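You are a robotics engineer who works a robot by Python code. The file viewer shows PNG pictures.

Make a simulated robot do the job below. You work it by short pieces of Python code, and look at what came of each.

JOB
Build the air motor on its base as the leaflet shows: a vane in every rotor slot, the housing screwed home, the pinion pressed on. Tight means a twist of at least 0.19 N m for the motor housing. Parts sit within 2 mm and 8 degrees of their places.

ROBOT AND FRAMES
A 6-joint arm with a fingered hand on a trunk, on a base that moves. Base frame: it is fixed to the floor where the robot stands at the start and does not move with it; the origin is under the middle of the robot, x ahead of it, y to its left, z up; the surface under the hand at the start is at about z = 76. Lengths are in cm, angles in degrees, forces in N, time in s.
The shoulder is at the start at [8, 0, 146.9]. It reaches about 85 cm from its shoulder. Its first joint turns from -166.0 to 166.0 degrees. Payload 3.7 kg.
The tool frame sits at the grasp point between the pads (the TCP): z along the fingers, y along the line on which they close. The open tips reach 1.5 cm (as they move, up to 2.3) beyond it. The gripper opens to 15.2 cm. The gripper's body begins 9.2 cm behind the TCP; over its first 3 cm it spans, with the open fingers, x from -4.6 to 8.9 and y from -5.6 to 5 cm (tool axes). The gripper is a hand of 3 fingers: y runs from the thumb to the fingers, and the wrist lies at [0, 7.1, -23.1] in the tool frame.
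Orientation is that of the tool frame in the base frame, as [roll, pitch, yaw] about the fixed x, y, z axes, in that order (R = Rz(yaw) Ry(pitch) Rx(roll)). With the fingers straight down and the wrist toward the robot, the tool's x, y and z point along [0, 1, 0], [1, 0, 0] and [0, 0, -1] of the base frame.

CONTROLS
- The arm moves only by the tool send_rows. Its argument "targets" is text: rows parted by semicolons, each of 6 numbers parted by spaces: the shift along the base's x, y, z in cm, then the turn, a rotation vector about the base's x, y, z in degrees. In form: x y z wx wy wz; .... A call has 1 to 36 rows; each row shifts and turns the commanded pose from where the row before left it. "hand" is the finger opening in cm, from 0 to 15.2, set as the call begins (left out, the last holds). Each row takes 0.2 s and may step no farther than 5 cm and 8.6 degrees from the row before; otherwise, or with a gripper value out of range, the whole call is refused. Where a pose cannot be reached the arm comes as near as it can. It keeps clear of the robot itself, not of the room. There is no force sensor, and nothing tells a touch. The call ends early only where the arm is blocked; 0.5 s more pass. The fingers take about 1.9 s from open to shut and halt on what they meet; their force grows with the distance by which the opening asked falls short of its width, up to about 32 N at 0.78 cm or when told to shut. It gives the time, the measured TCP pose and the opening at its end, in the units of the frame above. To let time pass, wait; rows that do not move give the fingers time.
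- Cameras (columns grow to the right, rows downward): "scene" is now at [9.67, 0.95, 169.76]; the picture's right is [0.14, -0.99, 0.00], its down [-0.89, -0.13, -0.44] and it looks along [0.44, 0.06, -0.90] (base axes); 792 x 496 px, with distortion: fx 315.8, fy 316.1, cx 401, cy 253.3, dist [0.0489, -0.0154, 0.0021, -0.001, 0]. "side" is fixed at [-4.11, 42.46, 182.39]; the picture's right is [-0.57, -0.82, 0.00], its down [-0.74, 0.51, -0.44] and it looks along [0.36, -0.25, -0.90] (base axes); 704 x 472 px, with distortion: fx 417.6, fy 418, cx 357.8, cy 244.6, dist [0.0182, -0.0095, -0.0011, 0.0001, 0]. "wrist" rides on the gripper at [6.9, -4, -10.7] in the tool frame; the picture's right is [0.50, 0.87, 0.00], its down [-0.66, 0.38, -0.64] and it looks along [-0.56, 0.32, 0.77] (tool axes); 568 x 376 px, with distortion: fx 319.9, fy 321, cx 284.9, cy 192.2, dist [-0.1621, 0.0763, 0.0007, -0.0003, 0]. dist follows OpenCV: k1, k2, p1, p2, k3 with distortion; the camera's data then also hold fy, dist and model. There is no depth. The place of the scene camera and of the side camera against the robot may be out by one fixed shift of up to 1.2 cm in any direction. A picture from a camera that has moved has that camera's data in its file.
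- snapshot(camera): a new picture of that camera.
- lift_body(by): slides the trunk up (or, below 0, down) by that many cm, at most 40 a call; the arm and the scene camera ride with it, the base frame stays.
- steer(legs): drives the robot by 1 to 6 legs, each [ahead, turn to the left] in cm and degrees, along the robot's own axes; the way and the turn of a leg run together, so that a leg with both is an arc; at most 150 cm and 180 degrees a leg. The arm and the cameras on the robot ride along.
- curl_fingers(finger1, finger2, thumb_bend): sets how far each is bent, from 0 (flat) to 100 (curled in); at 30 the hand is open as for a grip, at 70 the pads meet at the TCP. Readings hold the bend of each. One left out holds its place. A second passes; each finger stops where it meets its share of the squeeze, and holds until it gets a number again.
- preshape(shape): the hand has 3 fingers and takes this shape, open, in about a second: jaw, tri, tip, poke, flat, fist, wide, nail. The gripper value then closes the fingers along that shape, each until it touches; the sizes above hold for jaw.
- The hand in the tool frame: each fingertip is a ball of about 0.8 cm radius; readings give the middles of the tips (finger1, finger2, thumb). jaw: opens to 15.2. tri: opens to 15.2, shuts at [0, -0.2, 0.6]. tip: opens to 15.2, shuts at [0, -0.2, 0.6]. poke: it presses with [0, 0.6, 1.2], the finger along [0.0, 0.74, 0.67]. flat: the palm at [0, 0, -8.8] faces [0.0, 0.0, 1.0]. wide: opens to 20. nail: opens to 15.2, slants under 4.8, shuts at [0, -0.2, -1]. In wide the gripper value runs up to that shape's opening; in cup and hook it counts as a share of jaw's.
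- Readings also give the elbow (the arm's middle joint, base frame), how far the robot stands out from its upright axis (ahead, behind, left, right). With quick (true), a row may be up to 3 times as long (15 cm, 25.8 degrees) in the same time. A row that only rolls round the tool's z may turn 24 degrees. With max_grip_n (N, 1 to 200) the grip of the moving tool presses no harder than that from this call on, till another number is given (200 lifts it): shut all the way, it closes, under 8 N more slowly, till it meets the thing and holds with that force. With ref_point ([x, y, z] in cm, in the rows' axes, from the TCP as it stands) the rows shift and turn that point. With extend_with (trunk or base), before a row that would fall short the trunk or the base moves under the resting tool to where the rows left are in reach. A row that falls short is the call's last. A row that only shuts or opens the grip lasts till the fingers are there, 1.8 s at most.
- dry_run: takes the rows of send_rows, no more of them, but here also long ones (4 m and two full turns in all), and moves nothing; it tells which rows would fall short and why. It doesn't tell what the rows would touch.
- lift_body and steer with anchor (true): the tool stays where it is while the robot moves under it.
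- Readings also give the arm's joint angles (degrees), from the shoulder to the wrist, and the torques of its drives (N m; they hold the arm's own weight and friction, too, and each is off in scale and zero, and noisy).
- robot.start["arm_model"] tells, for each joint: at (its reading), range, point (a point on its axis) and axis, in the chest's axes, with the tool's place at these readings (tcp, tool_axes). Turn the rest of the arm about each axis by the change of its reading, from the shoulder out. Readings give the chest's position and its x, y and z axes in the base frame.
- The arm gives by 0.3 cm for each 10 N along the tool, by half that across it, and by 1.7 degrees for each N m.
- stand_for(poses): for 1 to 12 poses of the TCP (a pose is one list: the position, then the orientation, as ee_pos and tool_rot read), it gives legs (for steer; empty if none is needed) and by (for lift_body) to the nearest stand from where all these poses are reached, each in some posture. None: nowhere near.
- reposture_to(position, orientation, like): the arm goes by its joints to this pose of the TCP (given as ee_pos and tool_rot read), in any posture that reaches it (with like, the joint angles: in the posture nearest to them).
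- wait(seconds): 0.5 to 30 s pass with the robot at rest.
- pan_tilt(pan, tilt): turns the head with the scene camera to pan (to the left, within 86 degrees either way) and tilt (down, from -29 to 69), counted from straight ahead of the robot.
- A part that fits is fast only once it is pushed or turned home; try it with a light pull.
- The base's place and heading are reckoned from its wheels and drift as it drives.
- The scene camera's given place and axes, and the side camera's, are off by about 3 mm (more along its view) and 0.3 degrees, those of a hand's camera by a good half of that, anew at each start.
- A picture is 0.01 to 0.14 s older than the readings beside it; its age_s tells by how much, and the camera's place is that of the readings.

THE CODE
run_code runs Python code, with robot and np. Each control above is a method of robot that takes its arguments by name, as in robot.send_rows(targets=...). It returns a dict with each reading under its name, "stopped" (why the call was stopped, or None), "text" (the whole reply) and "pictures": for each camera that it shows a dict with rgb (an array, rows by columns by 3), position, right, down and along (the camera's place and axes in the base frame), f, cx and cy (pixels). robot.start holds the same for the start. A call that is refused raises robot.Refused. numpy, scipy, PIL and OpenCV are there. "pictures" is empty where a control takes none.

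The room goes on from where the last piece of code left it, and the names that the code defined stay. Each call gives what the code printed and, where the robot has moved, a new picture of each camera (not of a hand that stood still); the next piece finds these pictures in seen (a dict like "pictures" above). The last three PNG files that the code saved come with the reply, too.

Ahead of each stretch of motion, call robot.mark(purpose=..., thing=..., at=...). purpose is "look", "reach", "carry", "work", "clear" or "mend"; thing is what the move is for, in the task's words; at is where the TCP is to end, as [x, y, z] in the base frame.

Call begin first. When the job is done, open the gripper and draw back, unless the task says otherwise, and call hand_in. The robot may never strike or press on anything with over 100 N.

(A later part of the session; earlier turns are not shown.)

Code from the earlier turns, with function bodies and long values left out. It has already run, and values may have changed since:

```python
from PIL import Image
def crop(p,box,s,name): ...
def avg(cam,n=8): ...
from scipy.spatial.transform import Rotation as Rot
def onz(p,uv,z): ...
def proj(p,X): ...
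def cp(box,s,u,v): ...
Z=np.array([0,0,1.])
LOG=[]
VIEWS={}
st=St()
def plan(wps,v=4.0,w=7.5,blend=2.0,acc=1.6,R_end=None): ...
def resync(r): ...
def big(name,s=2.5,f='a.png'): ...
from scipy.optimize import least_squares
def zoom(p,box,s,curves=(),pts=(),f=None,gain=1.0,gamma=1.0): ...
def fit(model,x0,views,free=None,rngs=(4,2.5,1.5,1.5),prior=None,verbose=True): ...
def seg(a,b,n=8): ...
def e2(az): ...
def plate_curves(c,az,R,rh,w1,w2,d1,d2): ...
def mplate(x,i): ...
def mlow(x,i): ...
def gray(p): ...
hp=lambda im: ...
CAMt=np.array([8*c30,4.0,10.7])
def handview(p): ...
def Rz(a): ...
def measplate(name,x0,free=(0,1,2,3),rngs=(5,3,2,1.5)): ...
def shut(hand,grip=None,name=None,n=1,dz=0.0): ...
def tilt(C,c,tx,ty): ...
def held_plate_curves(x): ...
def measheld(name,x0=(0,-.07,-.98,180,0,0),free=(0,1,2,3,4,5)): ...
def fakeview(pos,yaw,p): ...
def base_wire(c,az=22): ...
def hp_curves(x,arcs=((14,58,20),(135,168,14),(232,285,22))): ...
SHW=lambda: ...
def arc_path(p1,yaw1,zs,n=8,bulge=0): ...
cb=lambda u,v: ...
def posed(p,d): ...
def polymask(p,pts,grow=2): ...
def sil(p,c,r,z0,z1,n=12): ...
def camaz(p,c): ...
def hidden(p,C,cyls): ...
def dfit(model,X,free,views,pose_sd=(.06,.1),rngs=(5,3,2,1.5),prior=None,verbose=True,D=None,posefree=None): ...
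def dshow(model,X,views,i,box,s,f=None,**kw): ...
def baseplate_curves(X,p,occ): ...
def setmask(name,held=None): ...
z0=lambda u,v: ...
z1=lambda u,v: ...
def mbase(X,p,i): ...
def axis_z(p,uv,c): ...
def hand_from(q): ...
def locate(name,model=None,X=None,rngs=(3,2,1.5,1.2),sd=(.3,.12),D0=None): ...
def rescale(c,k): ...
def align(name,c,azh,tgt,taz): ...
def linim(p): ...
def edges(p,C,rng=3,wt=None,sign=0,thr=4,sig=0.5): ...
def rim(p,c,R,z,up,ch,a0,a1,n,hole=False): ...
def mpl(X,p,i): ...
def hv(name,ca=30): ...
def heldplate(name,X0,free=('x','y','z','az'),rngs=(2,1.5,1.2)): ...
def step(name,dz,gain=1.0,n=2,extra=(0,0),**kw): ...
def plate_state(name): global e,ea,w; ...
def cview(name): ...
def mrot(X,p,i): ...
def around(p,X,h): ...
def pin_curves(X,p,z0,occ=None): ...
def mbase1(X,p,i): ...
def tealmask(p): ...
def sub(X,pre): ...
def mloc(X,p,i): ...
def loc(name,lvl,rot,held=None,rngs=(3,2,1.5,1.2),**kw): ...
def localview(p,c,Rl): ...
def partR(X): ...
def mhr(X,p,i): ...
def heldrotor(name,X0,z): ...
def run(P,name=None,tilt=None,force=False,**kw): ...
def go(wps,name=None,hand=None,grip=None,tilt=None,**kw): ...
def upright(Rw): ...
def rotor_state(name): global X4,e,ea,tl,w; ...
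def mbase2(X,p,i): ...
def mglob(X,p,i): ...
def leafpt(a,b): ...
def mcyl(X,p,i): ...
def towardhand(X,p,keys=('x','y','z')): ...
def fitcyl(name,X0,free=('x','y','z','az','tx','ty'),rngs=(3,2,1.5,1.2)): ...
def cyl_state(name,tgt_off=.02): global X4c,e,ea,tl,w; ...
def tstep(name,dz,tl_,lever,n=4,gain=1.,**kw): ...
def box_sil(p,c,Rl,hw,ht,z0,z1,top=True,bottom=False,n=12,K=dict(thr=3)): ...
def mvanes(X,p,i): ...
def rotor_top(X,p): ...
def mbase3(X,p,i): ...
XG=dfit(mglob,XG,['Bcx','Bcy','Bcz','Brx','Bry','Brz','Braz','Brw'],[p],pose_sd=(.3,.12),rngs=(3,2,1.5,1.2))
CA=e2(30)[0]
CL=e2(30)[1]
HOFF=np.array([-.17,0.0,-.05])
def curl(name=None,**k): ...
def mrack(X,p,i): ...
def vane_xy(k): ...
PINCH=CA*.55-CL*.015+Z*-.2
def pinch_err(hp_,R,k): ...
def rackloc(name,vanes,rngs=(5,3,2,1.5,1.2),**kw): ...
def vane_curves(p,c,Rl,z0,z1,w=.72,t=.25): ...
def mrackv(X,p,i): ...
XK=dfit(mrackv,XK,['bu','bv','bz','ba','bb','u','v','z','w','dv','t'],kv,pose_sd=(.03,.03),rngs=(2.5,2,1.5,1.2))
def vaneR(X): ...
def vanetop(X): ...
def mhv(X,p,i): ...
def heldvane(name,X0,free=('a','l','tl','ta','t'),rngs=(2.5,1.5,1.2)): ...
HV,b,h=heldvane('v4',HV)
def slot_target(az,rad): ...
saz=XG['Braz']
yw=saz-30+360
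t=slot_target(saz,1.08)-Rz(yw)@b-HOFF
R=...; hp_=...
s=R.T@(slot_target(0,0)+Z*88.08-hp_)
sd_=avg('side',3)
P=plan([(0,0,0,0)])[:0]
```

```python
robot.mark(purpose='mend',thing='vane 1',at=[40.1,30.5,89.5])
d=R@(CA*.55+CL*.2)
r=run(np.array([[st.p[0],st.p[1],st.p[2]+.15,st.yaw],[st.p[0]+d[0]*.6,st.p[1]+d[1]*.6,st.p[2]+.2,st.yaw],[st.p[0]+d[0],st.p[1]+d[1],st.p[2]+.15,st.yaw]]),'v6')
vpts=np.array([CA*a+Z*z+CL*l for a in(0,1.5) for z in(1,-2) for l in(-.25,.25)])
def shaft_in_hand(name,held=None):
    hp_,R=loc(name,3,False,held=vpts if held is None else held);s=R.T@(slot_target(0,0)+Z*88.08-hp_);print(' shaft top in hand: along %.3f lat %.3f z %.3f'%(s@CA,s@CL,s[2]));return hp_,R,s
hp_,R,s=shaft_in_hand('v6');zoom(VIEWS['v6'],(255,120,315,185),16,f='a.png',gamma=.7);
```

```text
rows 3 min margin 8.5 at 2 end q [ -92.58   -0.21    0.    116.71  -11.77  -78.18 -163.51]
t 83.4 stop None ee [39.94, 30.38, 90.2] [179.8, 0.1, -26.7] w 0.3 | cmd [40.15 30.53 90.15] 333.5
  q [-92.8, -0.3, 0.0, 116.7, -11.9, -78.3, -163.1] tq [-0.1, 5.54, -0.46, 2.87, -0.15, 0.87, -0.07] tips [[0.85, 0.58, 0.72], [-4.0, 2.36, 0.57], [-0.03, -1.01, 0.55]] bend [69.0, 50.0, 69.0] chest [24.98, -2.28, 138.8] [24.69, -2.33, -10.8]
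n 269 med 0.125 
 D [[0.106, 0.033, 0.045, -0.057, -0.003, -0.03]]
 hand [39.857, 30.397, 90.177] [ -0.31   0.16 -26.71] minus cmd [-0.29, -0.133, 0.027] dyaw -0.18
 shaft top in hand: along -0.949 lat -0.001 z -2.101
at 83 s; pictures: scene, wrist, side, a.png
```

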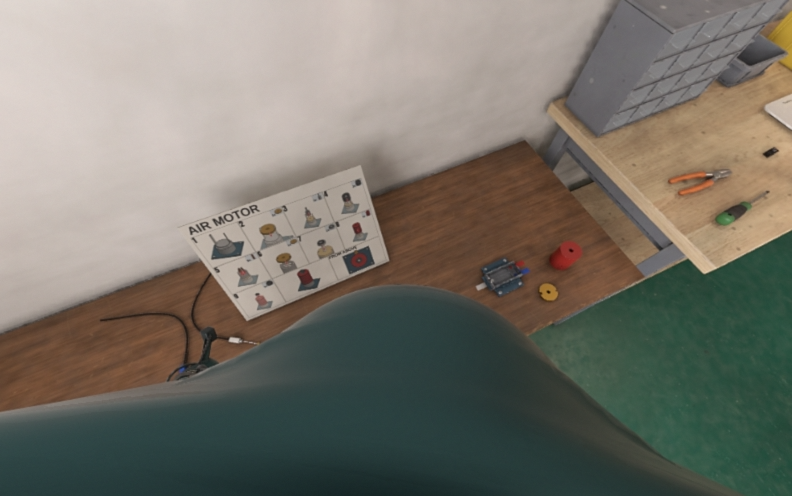

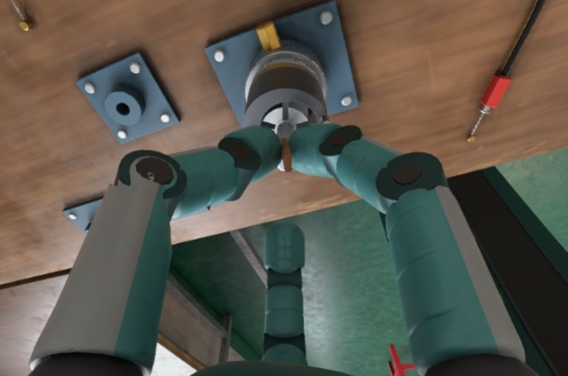

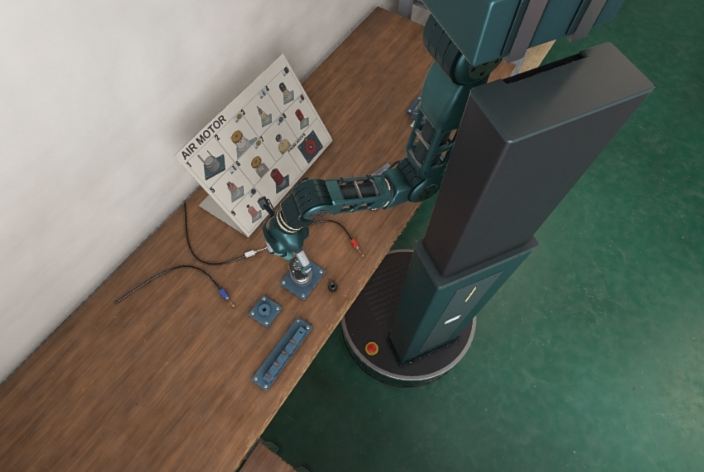

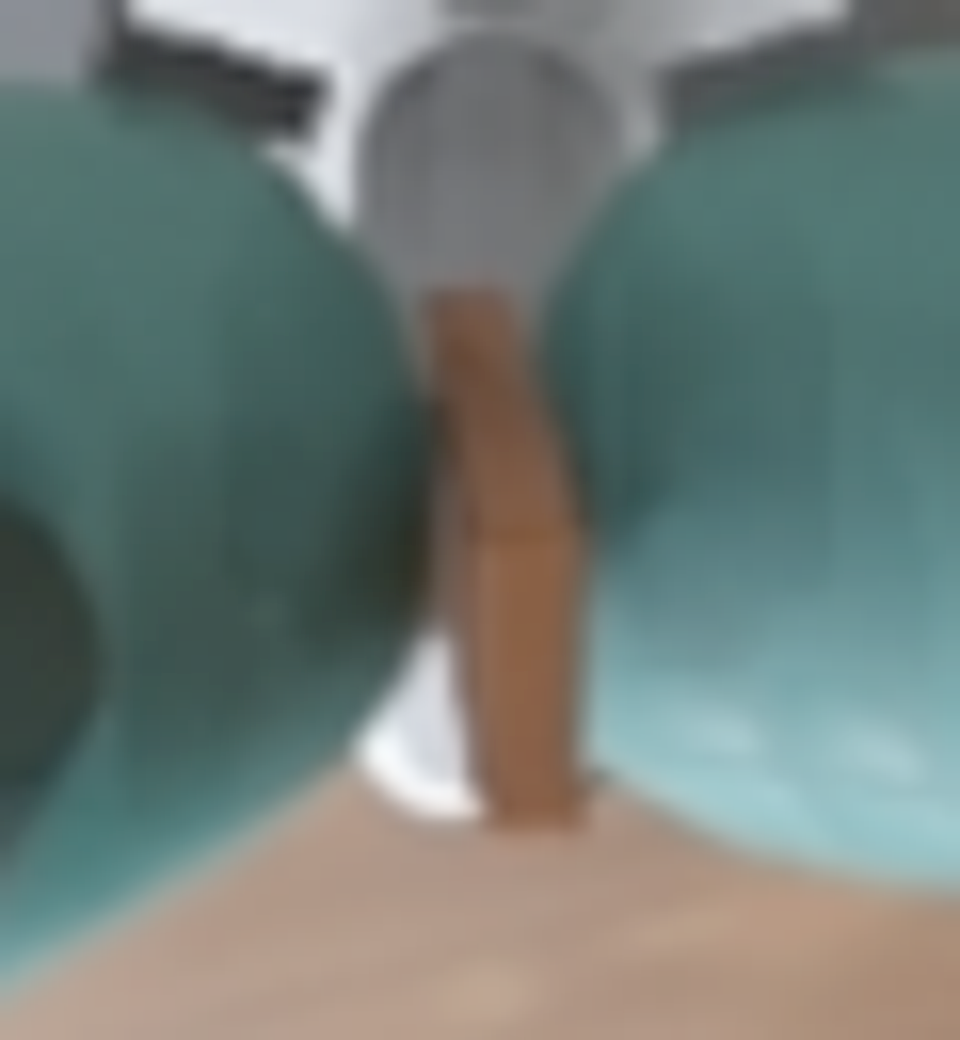

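```python
def vane_from_pts(h,bot,topn,topf,L=3.42,w_=.69,x0=(1.2,0,1.0,0,20)):
    def pts(x):
        X=dict(a=x[0],l=x[1],z=x[2],tl=x[3],ta=x[4]);return np.array([[w_/2,0,-L],[w_/2,0,0],[-w_/2,0,0]])@vaneR(X).T+vanetop(X)
    s=least_squares(lambda x:(proj(h,pts(x))-np.array([bot,topn,topf])).ravel(),x0);X=dict(a=s.x[0],l=s.x[1],z=s.x[2],tl=s.x[3],ta=s.x[4],L=L,t=.275)
    Rl=vaneR(X);c=vanetop(X);pin=Rl.T@(CA*.6+Z*-.61-c)
    f=lambda v:'(%.2f,%.2f,%.2f)'%(v@CA,v@CL,v[2])
    print({k:round(v,2) for k,v in X.items()},'res',s.fun.round(2),'pinch in vane (out,lat,down)',pin.round(2),'bottom out',f(c+Rl@[.35,0,-L]),'bottom in',f(c+Rl@[-.35,0,-L]));return X
h=hv('v6');Xs=vane_from_pts(h,(283.7,137.6),(287.8,152.9),(287.9,171.25))
vane_from_pts(h,(283.7,137.6),(287.8,153.1),(287.9,171.05));vane_from_pts(h,(283.7,137.6),(287.8,152.7),(287.9,171.45))
vane_from_pts(hv('v4'),(283.6,117.7),(284.8,157.45),(284.8,171.3),x0=(.5,0,0,0,0))
im=VIEWS['v6']['rgb'].astype(float)
print(np.c_[np.arange(149,176),im[149:176,286:290].mean(1)].round().astype(int).T)
```

```text
{'a': np.float64(1.31), 'l': np.float64(-0.11), 'z': np.float64(1.01), 'tl': np.float64(2.76), 'ta': np.float64(20.99), 'L': 3.42, 't': 0.28} res [ 0.   -0.   -0.01  0.    0.01 -0.  ] pinch in vane (out,lat,down) [-0.08  0.03 -1.77] bottom out (0.41,0.06,-2.30) bottom in (-0.25,0.05,-2.05)
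{'a': np.float64(1.17), 'l': np.float64(-0.11), 'z': np.float64(0.81), 'tl': np.float64(2.81), 'ta': np.float64(20.67), 'L': 3.42, 't': 0.28} res [ 0.   -0.   -0.01  0.    0.01 -0.  ] pinch in vane (out,lat,down) [-0.03  0.04 -1.53] bottom out (0.29,0.06,-2.51) bottom in (-0.37,0.05,-2.26)
{'a': np.float64(1.44), 'l': np.float64(-0.11), 'z': np.float64(1.21), 'tl': np.float64(2.71), 'ta': np.float64(21.3), 'L': 3.42, 't': 0.28} res [ 0.   -0.   -0.01  0.    0.01 -0.  ] pinch in vane (out,lat,down) [-0.12  0.01 -2.  ] bottom out (0.52,0.05,-2.10) bottom in (-0.13,0.05,-1.85)
{'a': np.float64(0.49), 'l': np.float64(0.0), 'z': np.float64(0.0), 'tl': np.float64(0.99), 'ta': np.float64(-0.45), 'L': 3.42, 't': 0.28} res [-0. -0. -0.  0.  0. -0.] pinch in vane (out,lat,down) [ 0.1  -0.01 -0.62] bottom out (0.87,0.06,-3.41) bottom in (0.17,0.06,-3.42)
[[149 150 151 152 153 154 155 156 157 158 159 160 161 162 163 164 165 166 167 168 169 170 171 172 173 174 175]
 [ 88  92  95  96  96 104 106 106 105 105 105 106 106 106 106 105 104 103 103 103 102 104 116 142 148 146 148]
 [ 57  59  60  60  58  64  65  65  64  64  65  65  65  66  65  65  65  64  64  64  64  64  77 105 116 117 120]
 [ 42  42  42  40  35  40  42  41  42  41  42  42  43  43  43  43  44  43  44  44  43  43  56  86  98 100 102]]
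at 83 s; pictures: none, as the robot has not moved
```

```python
d=R@(CA*-.65)
P=np.array([[st.p[0],st.p[1],st.p[2]-.4,st.yaw],[st.p[0],st.p[1],st.p[2]-.72,st.yaw],[st.p[0],st.p[1],st.p[2]-.72,st.yaw]]+[[st.p[0]+d[0]*f,st.p[1]+d[1]*f,st.p[2]-.72,st.yaw] for f in(.3,.55,.8,1)])
r=run(P,'v7');hp_,R,s=shaft_in_hand('v7');zoom(VIEWS['v7'],(255,120,315,195),14,f='a.png',gamma=.7);
```

```text
rows 7 min margin 8.7 at 0 end q [ -93.86   -0.85    0.    115.8   -12.65  -76.9  -162.01]
t 85.1 stop None ee [39.46, 30.48, 89.37] [179.8, 0.1, -26.7] w 0.28 | cmd [39.5  30.49 89.43] 333.5
  q [-94.0, -1.0, 0.0, 115.7, -12.7, -76.9, -161.7] tq [-0.41, 4.76, -0.54, 3.34, -0.24, 0.75, -0.01] tips [[0.85, 0.58, 0.72], [-4.0, 2.36, 0.57], [-0.03, -1.01, 0.55]] bend [69.0, 50.0, 69.0] chest [24.98, -2.28, 138.8] [24.69, -2.33, -10.8]
n 274 med 0.134 
 D [[0.008, 0.067, -0.071, -0.019, 0.122, 0.058]]
 hand [39.29, 30.305, 89.402] [ -0.31   0.09 -26.71] minus cmd [-0.208, -0.188, -0.028] dyaw -0.18
 shaft top in hand: along -0.383 lat 0.057 z -1.323
at 85 s; pictures: scene, wrist, side, a.png
```

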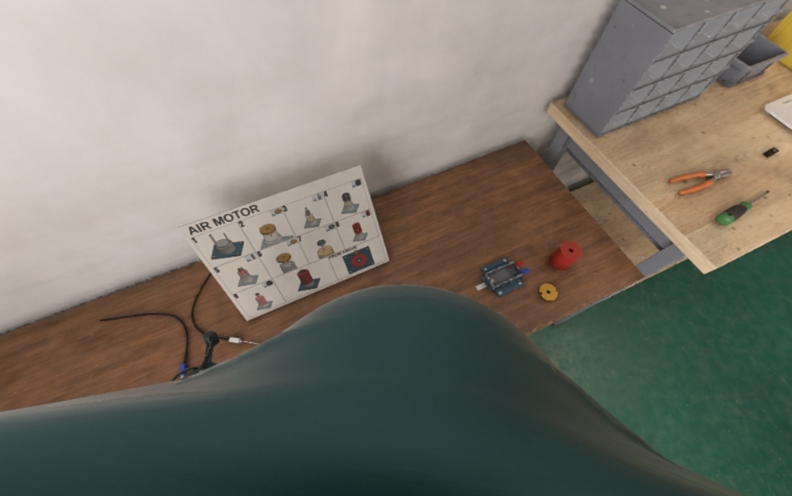

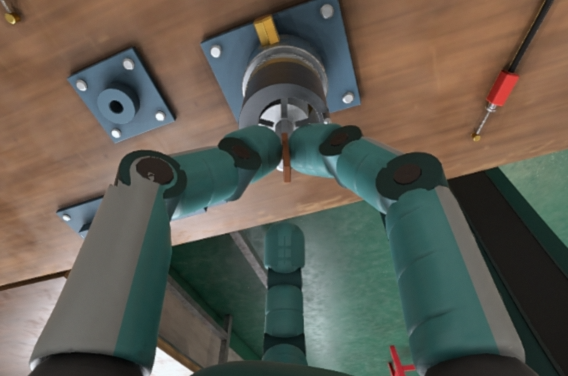

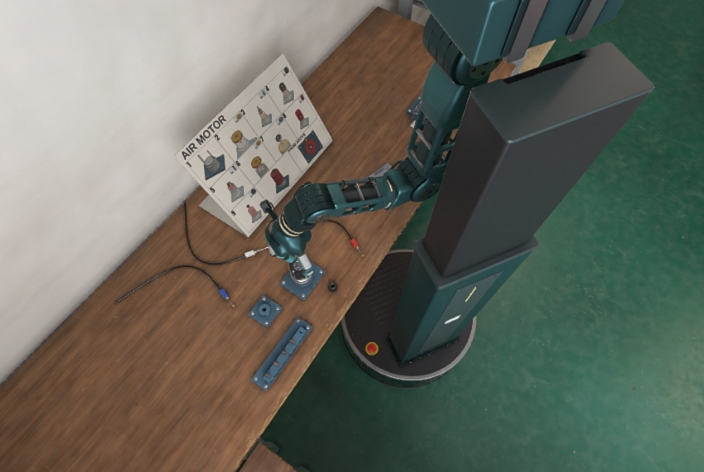

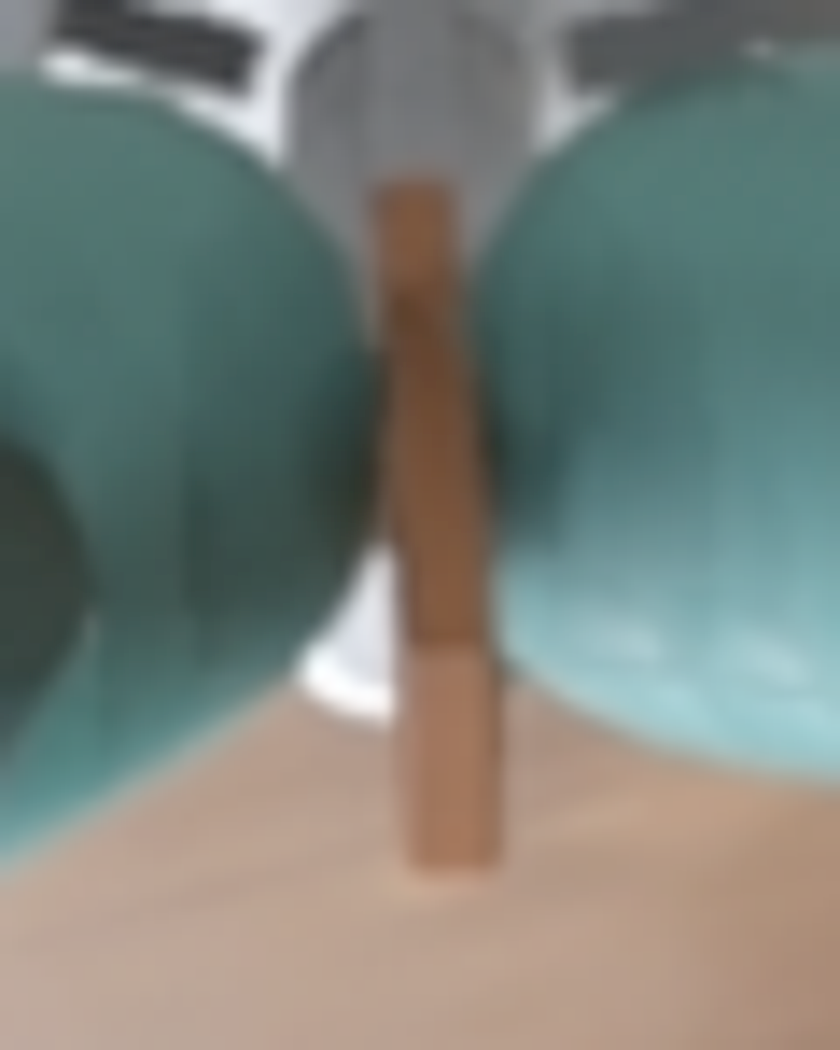

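```python
zz=lambda u,v:cp((255,120),14,u,v)
h=hv('v7');Xs=vane_from_pts(h,zz(417,176),zz(447,648),zz(453,877))
vane_from_pts(h,zz(417,176),zz(447,650),zz(453,874));vane_from_pts(h,zz(417,176),zz(447,646),zz(453,880));
```

```text
{'a': np.float64(0.86), 'l': np.float64(-0.06), 'z': np.float64(1.14), 'tl': np.float64(1.56), 'ta': np.float64(8.38), 'L': 3.42, 't': 0.28} res [-0.    0.    0.22 -0.   -0.22  0.  ] pinch in vane (out,lat,down) [-0.    0.02 -1.78] bottom out (0.71,0.03,-2.29) bottom in (0.02,0.03,-2.19)
{'a': np.float64(0.74), 'l': np.float64(-0.07), 'z': np.float64(0.97), 'tl': np.float64(1.58), 'ta': np.float64(7.89), 'L': 3.42, 't': 0.28} res [-0.    0.    0.22 -0.   -0.22  0.  ] pinch in vane (out,lat,down) [ 0.08  0.02 -1.59] bottom out (0.61,0.03,-2.46) bottom in (-0.08,0.03,-2.36)
{'a': np.float64(0.98), 'l': np.float64(-0.06), 'z': np.float64(1.31), 'tl': np.float64(1.53), 'ta': np.float64(8.84), 'L': 3.42, 't': 0.28} res [-0.    0.    0.22 -0.   -0.22  0.  ] pinch in vane (out,lat,down) [-0.08  0.01 -1.96] bottom out (0.80,0.03,-2.12) bottom in (0.11,0.03,-2.01)
at 85 s; pictures: none, as the robot has not moved
```

```python
d=R@(CA*-.21+CL*.02)
P=np.array([[st.p[0]+d[0]*f,st.p[1]+d[1]*f,st.p[2],st.yaw] for f in(.4,.75,1)])
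r=run(P,'v8');hp_,R,s=shaft_in_hand('v8');zoom(VIEWS['v8'],(255,120,315,195),14,f='a.png',gamma=.7);
```

```text
rows 3 min margin 10.1 at 0 end q [ -94.29   -0.88    0.    115.83  -12.92  -76.98 -161.62]
t 85.9 stop None ee [39.14, 30.39, 89.38] [179.8, 0.1, -26.7] w 0.28 | cmd [39.29 30.5  89.43] 333.5
  q [-94.4, -1.0, 0.0, 115.7, -13.0, -77.0, -161.3] tq [-0.32, 5.29, -0.43, 2.9, -0.27, 0.69, 0.01] tips [[0.85, 0.58, 0.72], [-4.0, 2.36, 0.57], [-0.03, -1.01, 0.55]] bend [69.0, 50.0, 69.0] chest [24.97, -2.3, 138.8] [24.69, -2.33, -10.8]
n 291 med 0.130 
 D [[0.013, -0.037, -0.073, -0.061, 0.014, -0.053]]
 hand [39.078, 30.317, 89.375] [ -0.33   0.13 -26.69] minus cmd [-0.209, -0.184, -0.055] dyaw -0.16
 shaft top in hand: along -0.171 lat 0.032 z -1.295
at 86 s; pictures: scene, wrist, side, a.png
```

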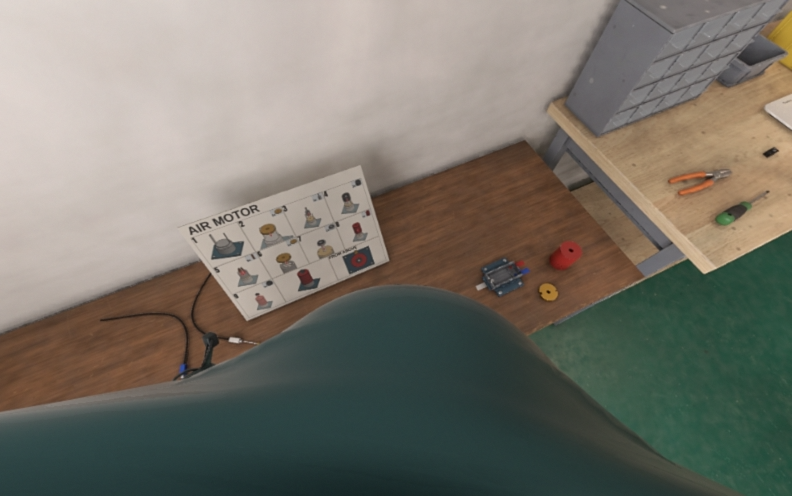

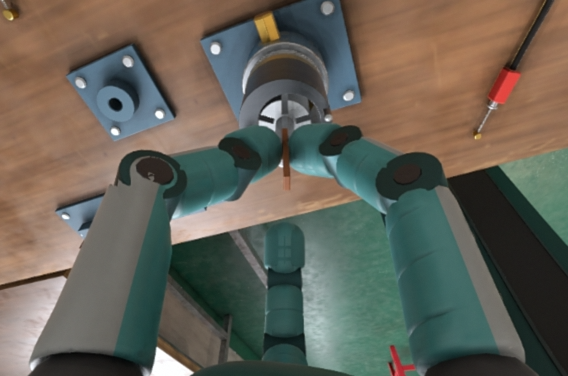

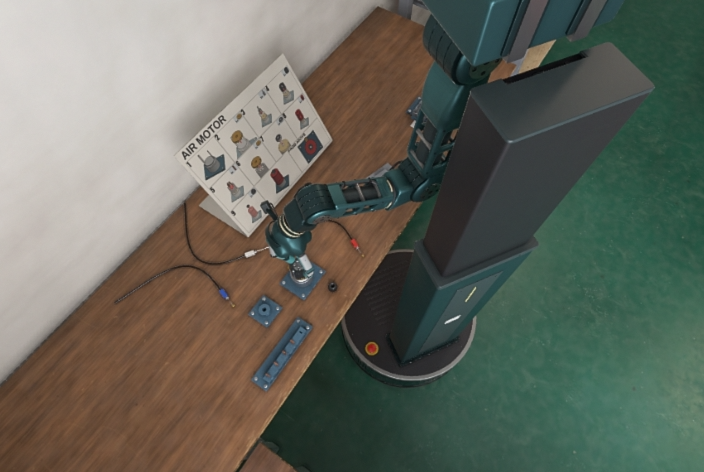

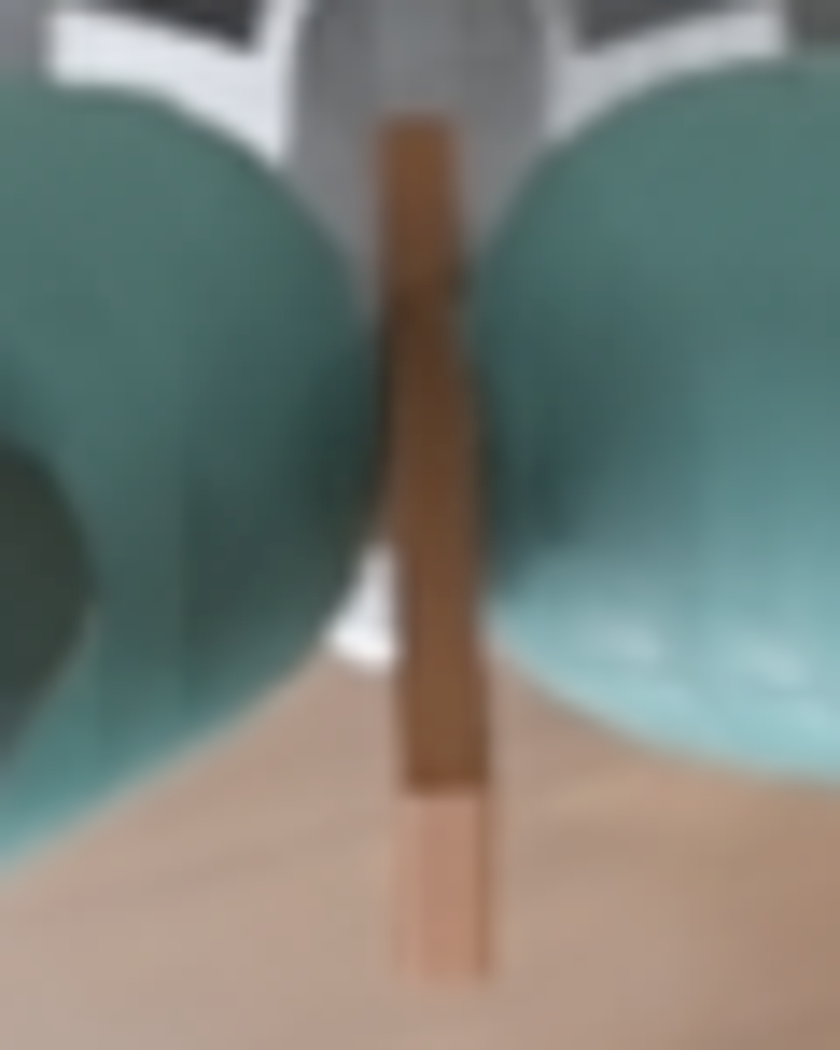

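```python
import inspect
zz8=lambda x,y:((x+.5)/14-.5+255,(y+.5)/14-.5+120)
h=hv('v8')
X8=vane_from_pts(h,zz8(417,112),zz8(446,795),zz8(447,982),x0=(.6,0,1.0,0,0))
print(VIEWS['v8']['cmd'],st.p,st.yaw)
Image.fromarray(VIEWS['v8']['rgb']).resize((1136,752),Image.BICUBIC).save('a.png')
zoom(h,(255,120,325,200),14,curves=[c for c,k in mhv(X8,h,0)],f='b.png',gamma=.7)
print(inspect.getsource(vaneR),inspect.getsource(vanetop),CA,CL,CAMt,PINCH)
print(st.r['text'])
```

```text
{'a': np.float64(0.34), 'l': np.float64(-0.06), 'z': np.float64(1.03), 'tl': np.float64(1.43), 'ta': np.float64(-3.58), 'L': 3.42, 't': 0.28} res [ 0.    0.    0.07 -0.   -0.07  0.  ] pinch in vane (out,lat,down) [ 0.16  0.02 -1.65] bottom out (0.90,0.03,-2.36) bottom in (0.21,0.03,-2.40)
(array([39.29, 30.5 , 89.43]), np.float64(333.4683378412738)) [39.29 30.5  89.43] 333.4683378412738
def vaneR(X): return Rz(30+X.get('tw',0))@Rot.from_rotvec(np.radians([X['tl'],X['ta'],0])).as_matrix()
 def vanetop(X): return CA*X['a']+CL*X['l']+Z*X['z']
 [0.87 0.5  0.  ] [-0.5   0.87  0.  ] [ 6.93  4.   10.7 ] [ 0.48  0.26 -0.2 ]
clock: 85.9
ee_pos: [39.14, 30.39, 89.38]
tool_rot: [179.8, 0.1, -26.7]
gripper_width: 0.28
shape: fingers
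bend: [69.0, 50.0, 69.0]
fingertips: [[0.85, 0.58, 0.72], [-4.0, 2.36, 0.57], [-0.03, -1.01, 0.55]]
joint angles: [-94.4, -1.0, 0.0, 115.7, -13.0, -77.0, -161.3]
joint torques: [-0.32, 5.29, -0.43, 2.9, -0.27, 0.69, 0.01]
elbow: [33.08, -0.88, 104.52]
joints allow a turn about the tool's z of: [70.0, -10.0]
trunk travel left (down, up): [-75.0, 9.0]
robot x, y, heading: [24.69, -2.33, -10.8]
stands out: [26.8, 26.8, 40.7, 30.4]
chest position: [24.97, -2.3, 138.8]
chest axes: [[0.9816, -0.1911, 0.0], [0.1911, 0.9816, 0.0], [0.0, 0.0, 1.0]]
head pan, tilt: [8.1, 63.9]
at 86 s; pictures: a.png, b.png
```

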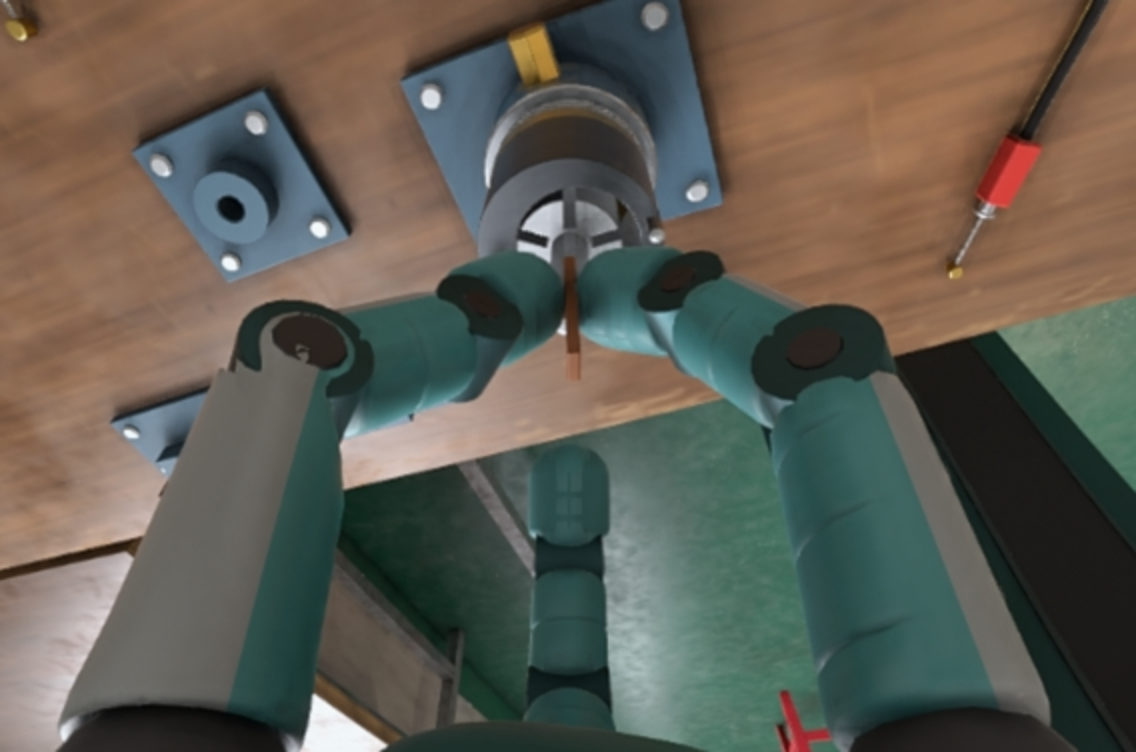

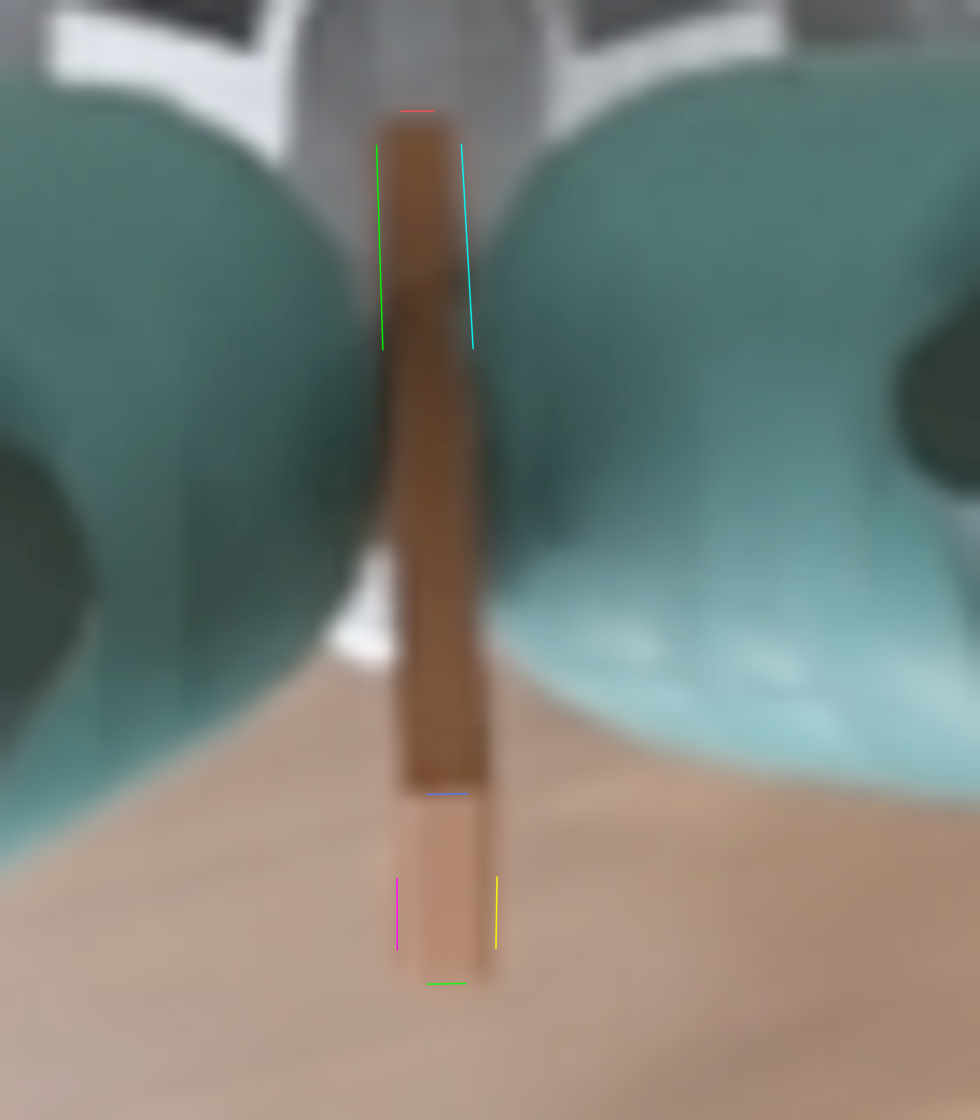

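```python
print({k:round(float(v),3) for k,v in XG.items()})
hp_,R,s=shaft_in_hand('v8')
robot.mark(purpose='carry',thing='vane 1',at=[39.7,30.5,86.5])
d=e2(3.5)[0]*0.44
r=go([(st.p[0]+d[0],st.p[1]+d[1],st.p[2]-0.2,st.yaw)],'v9')
hp_,R,s=shaft_in_hand('v9')
h=hv('v9')
zoom(h,(255,85,325,200),10,f='b.png',gamma=.7)
print(r['joint torques'] if 'joint torques' in r else r['text'])
```

```text
{'Bx': 38.933, 'By': 30.281, 'Baz': 21.985, 'Bzp': 76.476, 'Ba': 4.203, 'Bb': 4.984, 'Bzt': 80.509, 'BRt': 2.36, 'BRs': 2.85, 'Bd1': 2.2, 'Bd2': 2.3, 'Br1': 0.295, 'Br2': 0.198, 'Bz1': 81.284, 'Bpx': -0.01, 'Bpy': 0.037, 'Rx': 36.396, 'Ry': 43.311, 'Rzt': 81.081, 'Rzb': 77.748, 'RR': 1.416, 'Rrs': 0.494, 'Rzs': 84.447, 'Rrt': 0.42, 'Raz': -68.114, 'Rri': 0.62, 'Rw': 0.347, 'Sx': 36.394, 'Sy': 43.294, 'Sa': 3.192, 'Sb': 3.17, 'Kx': 24.414, 'Ky': 44.922, 'Ka': 2.367, 'Kb': 9.45, 'Brx': -0.034, 'Bry': 0.053, 'Brz': 84.669, 'Braz': 3.468, 'Bcx': 0.026, 'Bcy': -0.004, 'Bcz': 84.847, 'BrR': 1.41, 'Brw': 0.355}
n 291 med 0.130 
 D [[0.013, -0.037, -0.073, -0.061, 0.014, -0.053]]
 hand [39.078, 30.317, 89.375] [ -0.33   0.13 -26.69] minus cmd [-0.209, -0.184, -0.055] dyaw -0.16
 shaft top in hand: along -0.171 lat 0.032 z -1.295
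rows 1 min margin 9.7 at 0 end q [ -93.4    -0.82    0.    115.3   -12.38  -76.36 -162.33]
t 86.6 stop None ee [39.58, 30.51, 89.29] [179.8, 0.1, -26.7] w 0.3 | cmd [39.73 30.53 89.23] 333.5
  q [-93.6, -0.8, 0.0, 115.1, -12.5, -76.4, -161.9] tq [-0.16, 5.53, -0.5, 3.13, -0.13, 0.68, -0.05] tips [[0.85, 0.58, 0.72], [-4.0, 2.36, 0.57], [-0.03, -1.01, 0.55]] bend [69.0, 50.0, 69.0] chest [24.99, -2.29, 138.8] [24.69, -2.33, -10.8]
n 261 med 0.120 
 D [[0.047, 0.106, -0.087, -0.065, 0.055, -0.038]]
 hand [39.494, 30.448, 89.208] [ -0.28   0.13 -26.75] minus cmd [-0.232, -0.08, -0.022] dyaw -0.22
 shaft top in hand: along -0.596 lat -0.076 z -1.131
[-0.16, 5.53, -0.5, 3.13, -0.13, 0.68, -0.05]
at 87 s; pictures: scene, wrist, side, b.png
```

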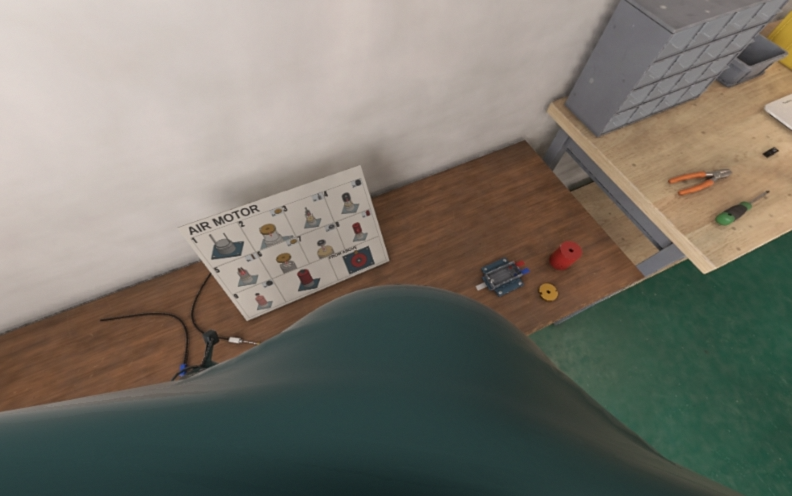

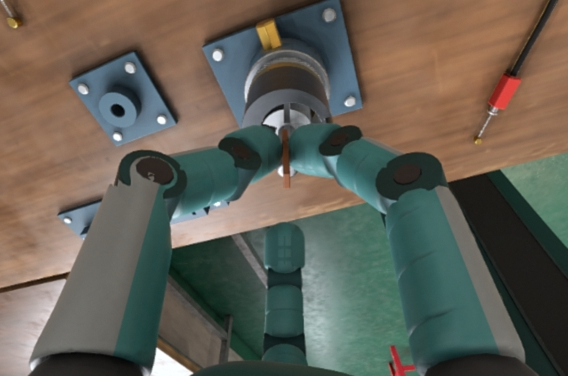

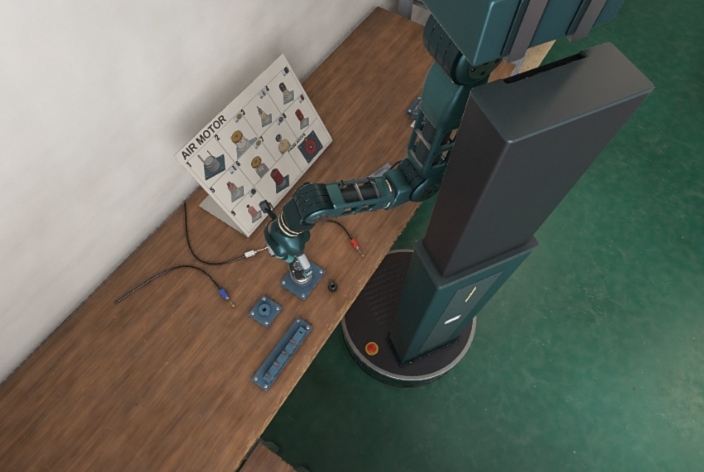

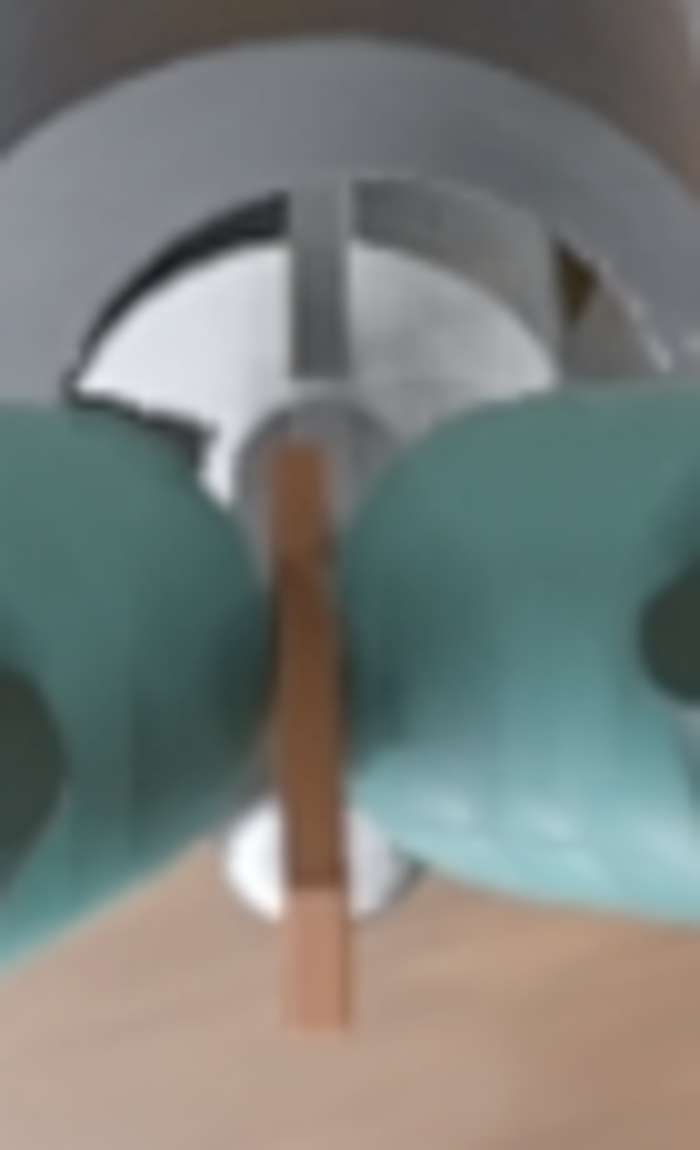

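```python
zz9=lambda x,y:((x+.5)/10-.5+255,(y+.5)/10-.5+85)
h=hv('v9')
X9=vane_from_pts(h,zz9(301,440),zz9(317,888),zz9(319,1033),x0=(.6,0,1.0,0,0))
def bot_on(h,uv,z): return onz(h,np.array(uv),z)
for z in (-1.9,-2.05,-2.2,-2.35):
    b8=np.ravel(onz(hv('v8'),np.array([zz8(417,112)]),z));b9=np.ravel(onz(h,np.array([zz9(301,440)]),z))
    t8=np.ravel(onz(hv('v8'),np.array([zz8(446,795)]),z+3.42));t9=np.ravel(onz(h,np.array([zz9(317,888)]),z+3.42));f9=np.ravel(onz(h,np.array([zz9(319,1033)]),z+3.42))
    print(z,'v8 bot %.2f top %.2f | v9 bot %.2f lat %.3f top %.2f lat %.3f far %.2f'%(b8@CA,t8@CA,b9@CA,b9@CL,t9@CA,t9@CL,f9@CA))
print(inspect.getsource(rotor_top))
```

```text
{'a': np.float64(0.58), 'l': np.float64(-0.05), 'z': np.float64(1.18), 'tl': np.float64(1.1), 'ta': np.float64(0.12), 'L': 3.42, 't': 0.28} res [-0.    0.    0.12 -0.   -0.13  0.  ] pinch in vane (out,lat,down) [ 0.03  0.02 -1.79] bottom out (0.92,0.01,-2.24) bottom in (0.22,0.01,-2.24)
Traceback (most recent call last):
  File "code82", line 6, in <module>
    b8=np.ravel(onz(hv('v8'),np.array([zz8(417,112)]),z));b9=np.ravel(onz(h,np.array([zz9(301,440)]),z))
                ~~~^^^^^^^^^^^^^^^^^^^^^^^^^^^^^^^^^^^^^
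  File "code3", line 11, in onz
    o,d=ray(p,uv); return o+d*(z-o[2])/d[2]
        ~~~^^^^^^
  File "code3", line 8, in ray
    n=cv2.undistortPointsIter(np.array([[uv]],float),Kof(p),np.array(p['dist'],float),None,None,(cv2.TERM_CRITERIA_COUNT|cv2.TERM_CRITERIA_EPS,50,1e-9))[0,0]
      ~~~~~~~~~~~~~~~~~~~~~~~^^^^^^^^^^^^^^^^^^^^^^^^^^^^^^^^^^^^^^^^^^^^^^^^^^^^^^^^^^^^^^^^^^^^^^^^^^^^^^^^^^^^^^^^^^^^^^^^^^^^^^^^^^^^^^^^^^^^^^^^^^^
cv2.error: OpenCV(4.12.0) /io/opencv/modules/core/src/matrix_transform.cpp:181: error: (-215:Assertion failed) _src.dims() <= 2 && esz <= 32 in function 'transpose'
at 87 s; pictures: none, as the robot has not moved
```

```python
h8=hv('v8')
for z in (-1.9,-2.05,-2.2,-2.35):
    b8=onz(h8,zz8(417,112),z);b9=onz(h,zz9(301,440),z)
    t8=onz(h8,zz8(446,795),z+3.42);t9=onz(h,zz9(317,888),z+3.42);f9=onz(h,zz9(319,1033),z+3.42)
    print(z,'v8 bot %.2f top %.2f | v9 bot %.2f lat %.3f top %.2f lat %.3f far %.2f'%(b8@CA,t8@CA,b9@CA,b9@CL,t9@CA,t9@CL,f9@CA))
```

```text
-1.9 v8 bot 1.15 top 1.04 | v9 bot 1.10 lat 0.011 top 1.17 lat -0.048 far 0.51
-2.05 v8 bot 1.07 top 0.93 | v9 bot 1.02 lat 0.011 top 1.06 lat -0.049 far 0.38
-2.2 v8 bot 0.99 top 0.81 | v9 bot 0.93 lat 0.011 top 0.95 lat -0.050 far 0.26
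-2.35 v8 bot 0.90 top 0.70 | v9 bot 0.85 lat 0.011 top 0.84 lat -0.051 far 0.14
at 87 s; pictures: none, as the robot has not moved
```

```python
def vane_err(name,along,lat,zb,rad,az=None,held=None,verbose=True):
    hp_,R=loc(name,3,False,held=vpts if held is None else held);az=XG['Braz'] if az is None else az
    foot=hp_+R@(CA*along+CL*lat+Z*zb);t=slot_target(az,rad);u,v=e2(az);d=t-foot;a=R@CA
    ea=(az-np.degrees(np.arctan2(a[1],a[0]))+180)%360-180
    print(' foot z %.3f  err radial %.3f lateral %.3f az %.2f'%(foot[2],d@u,d@v,ea));return d*[1,1,0],ea
e,ea=vane_err('v9',.645,.011,-2.1,1.24)
ea=0
r=step('v10',-1.1,n=3)
e,ea=vane_err('v10',.645,.011,-2.1,1.24)
zoom(hv('v10'),(255,85,325,200),10,f='b.png',gamma=.7);
```

```text
n 261 med 0.120 
 D [[0.047, 0.106, -0.087, -0.065, 0.055, -0.038]]
 hand [39.494, 30.448, 89.208] [ -0.28   0.13 -26.75] minus cmd [-0.232, -0.08, -0.022] dyaw -0.22
 foot z 87.106  err radial 0.003 lateral -0.079 az 0.22
rows 3 min margin 9.9 at 0 end q [ -93.39   -1.47    0.    113.54  -12.52  -74.01 -161.8 ]
t 87.6 stop None ee [39.63, 30.41, 87.96] [179.8, 0.1, -26.7] w 0.3 | cmd [39.73 30.45 88.13] 333.5
  q [-93.6, -1.4, 0.0, 113.2, -12.6, -74.1, -161.4] tq [-0.18, 4.6, -0.38, 3.07, -0.22, 0.86, -0.01] tips [[0.85, 0.58, 0.72], [-4.0, 2.36, 0.57], [-0.03, -1.01, 0.55]] bend [69.0, 50.0, 69.0] chest [24.97, -2.29, 138.8] [24.69, -2.33, -10.8]
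n 228 med 0.102 
 D [[0.012, -0.006, 0.122, -0.023, 0.121, -0.013]]
 hand [39.494, 30.355, 88.082] [ -0.29   0.16 -26.75] minus cmd [-0.24, -0.094, -0.048] dyaw -0.22
 foot z 85.978  err radial 0.010 lateral 0.013 az 0.22
at 88 s; pictures: scene, wrist, side, b.png
```

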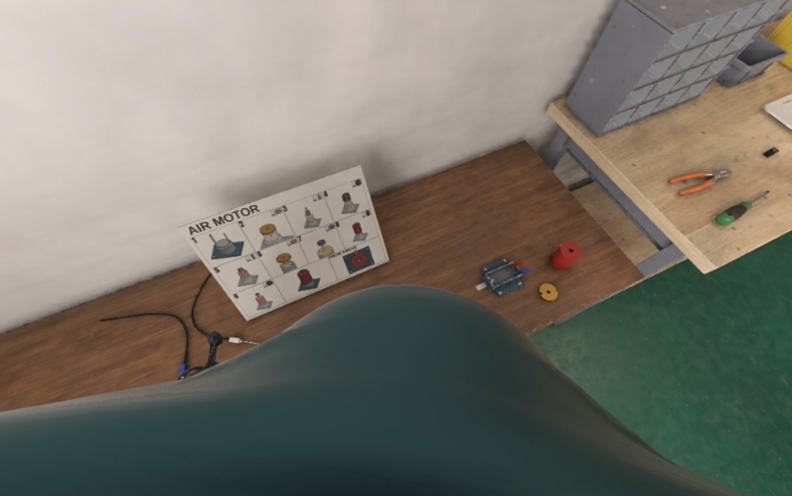

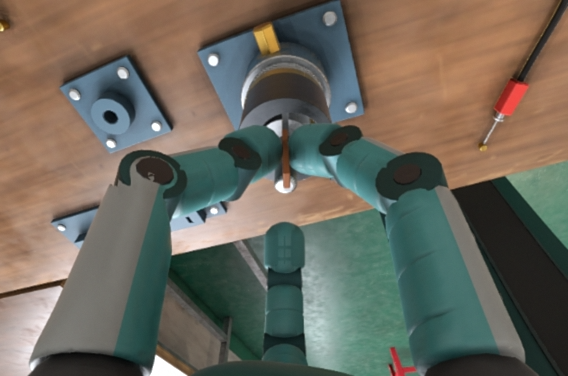

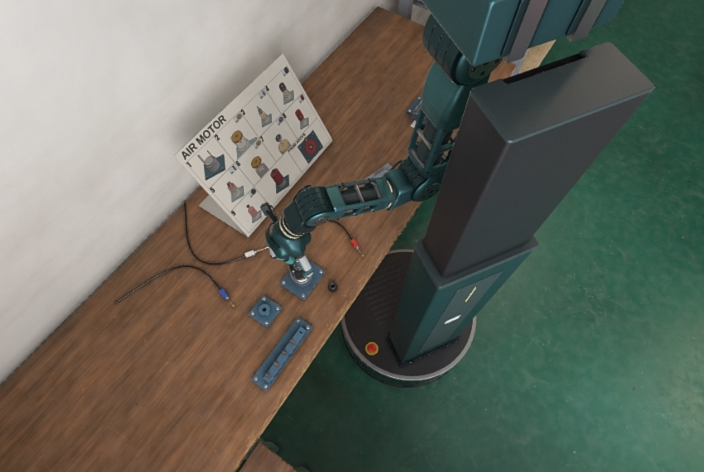

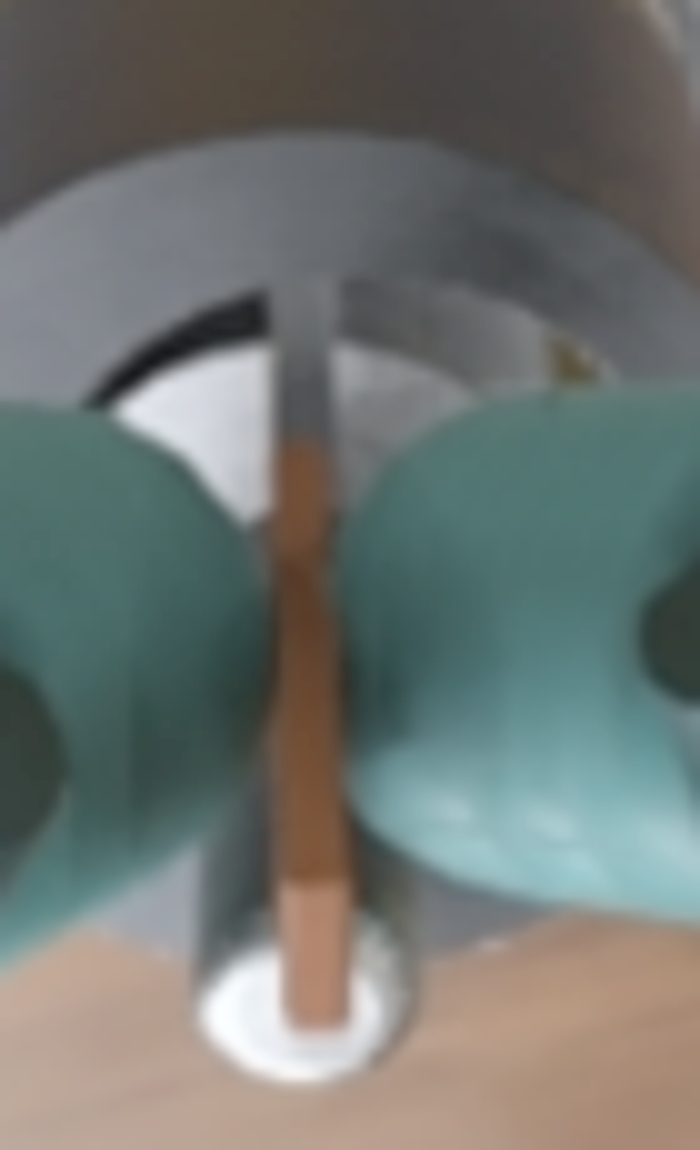

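```python
e=e*0.5;ea=0
r=step('v11',-1.08,n=3)
e,ea=vane_err('v11',.645,.011,-2.1,1.24)
zoom(hv('v11'),(255,85,325,200),10,f='b.png',gamma=.7);
```

```text
rows 3 min margin 10.3 at 0 end q [ -93.35   -1.87    0.    111.58  -12.65  -71.68 -161.3 ]
t 88.5 stop None ee [39.59, 30.44, 86.94] [179.8, 0.1, -26.7] w 0.3 | cmd [39.74 30.46 87.05] 333.5
  q [-93.7, -1.8, 0.0, 111.2, -12.9, -71.7, -160.8] tq [0.19, 4.67, -0.5, 3.14, -0.14, 0.85, -0.05] tips [[0.85, 0.58, 0.72], [-4.0, 2.36, 0.57], [-0.03, -1.01, 0.55]] bend [69.0, 50.0, 69.0] chest [24.97, -2.29, 138.8] [24.69, -2.33, -10.8]
n 234 med 0.160 
 D [[0.003, 0.111, 0.027, -0.122, -0.086, 0.012]]
 hand [39.433, 30.424, 87.047] [ -0.34  -0.03 -26.72] minus cmd [-0.306, -0.032, -0.003] dyaw -0.19
 foot z 84.945  err radial 0.062 lateral -0.055 az 0.19
at 89 s; pictures: scene, wrist, side, b.png
```

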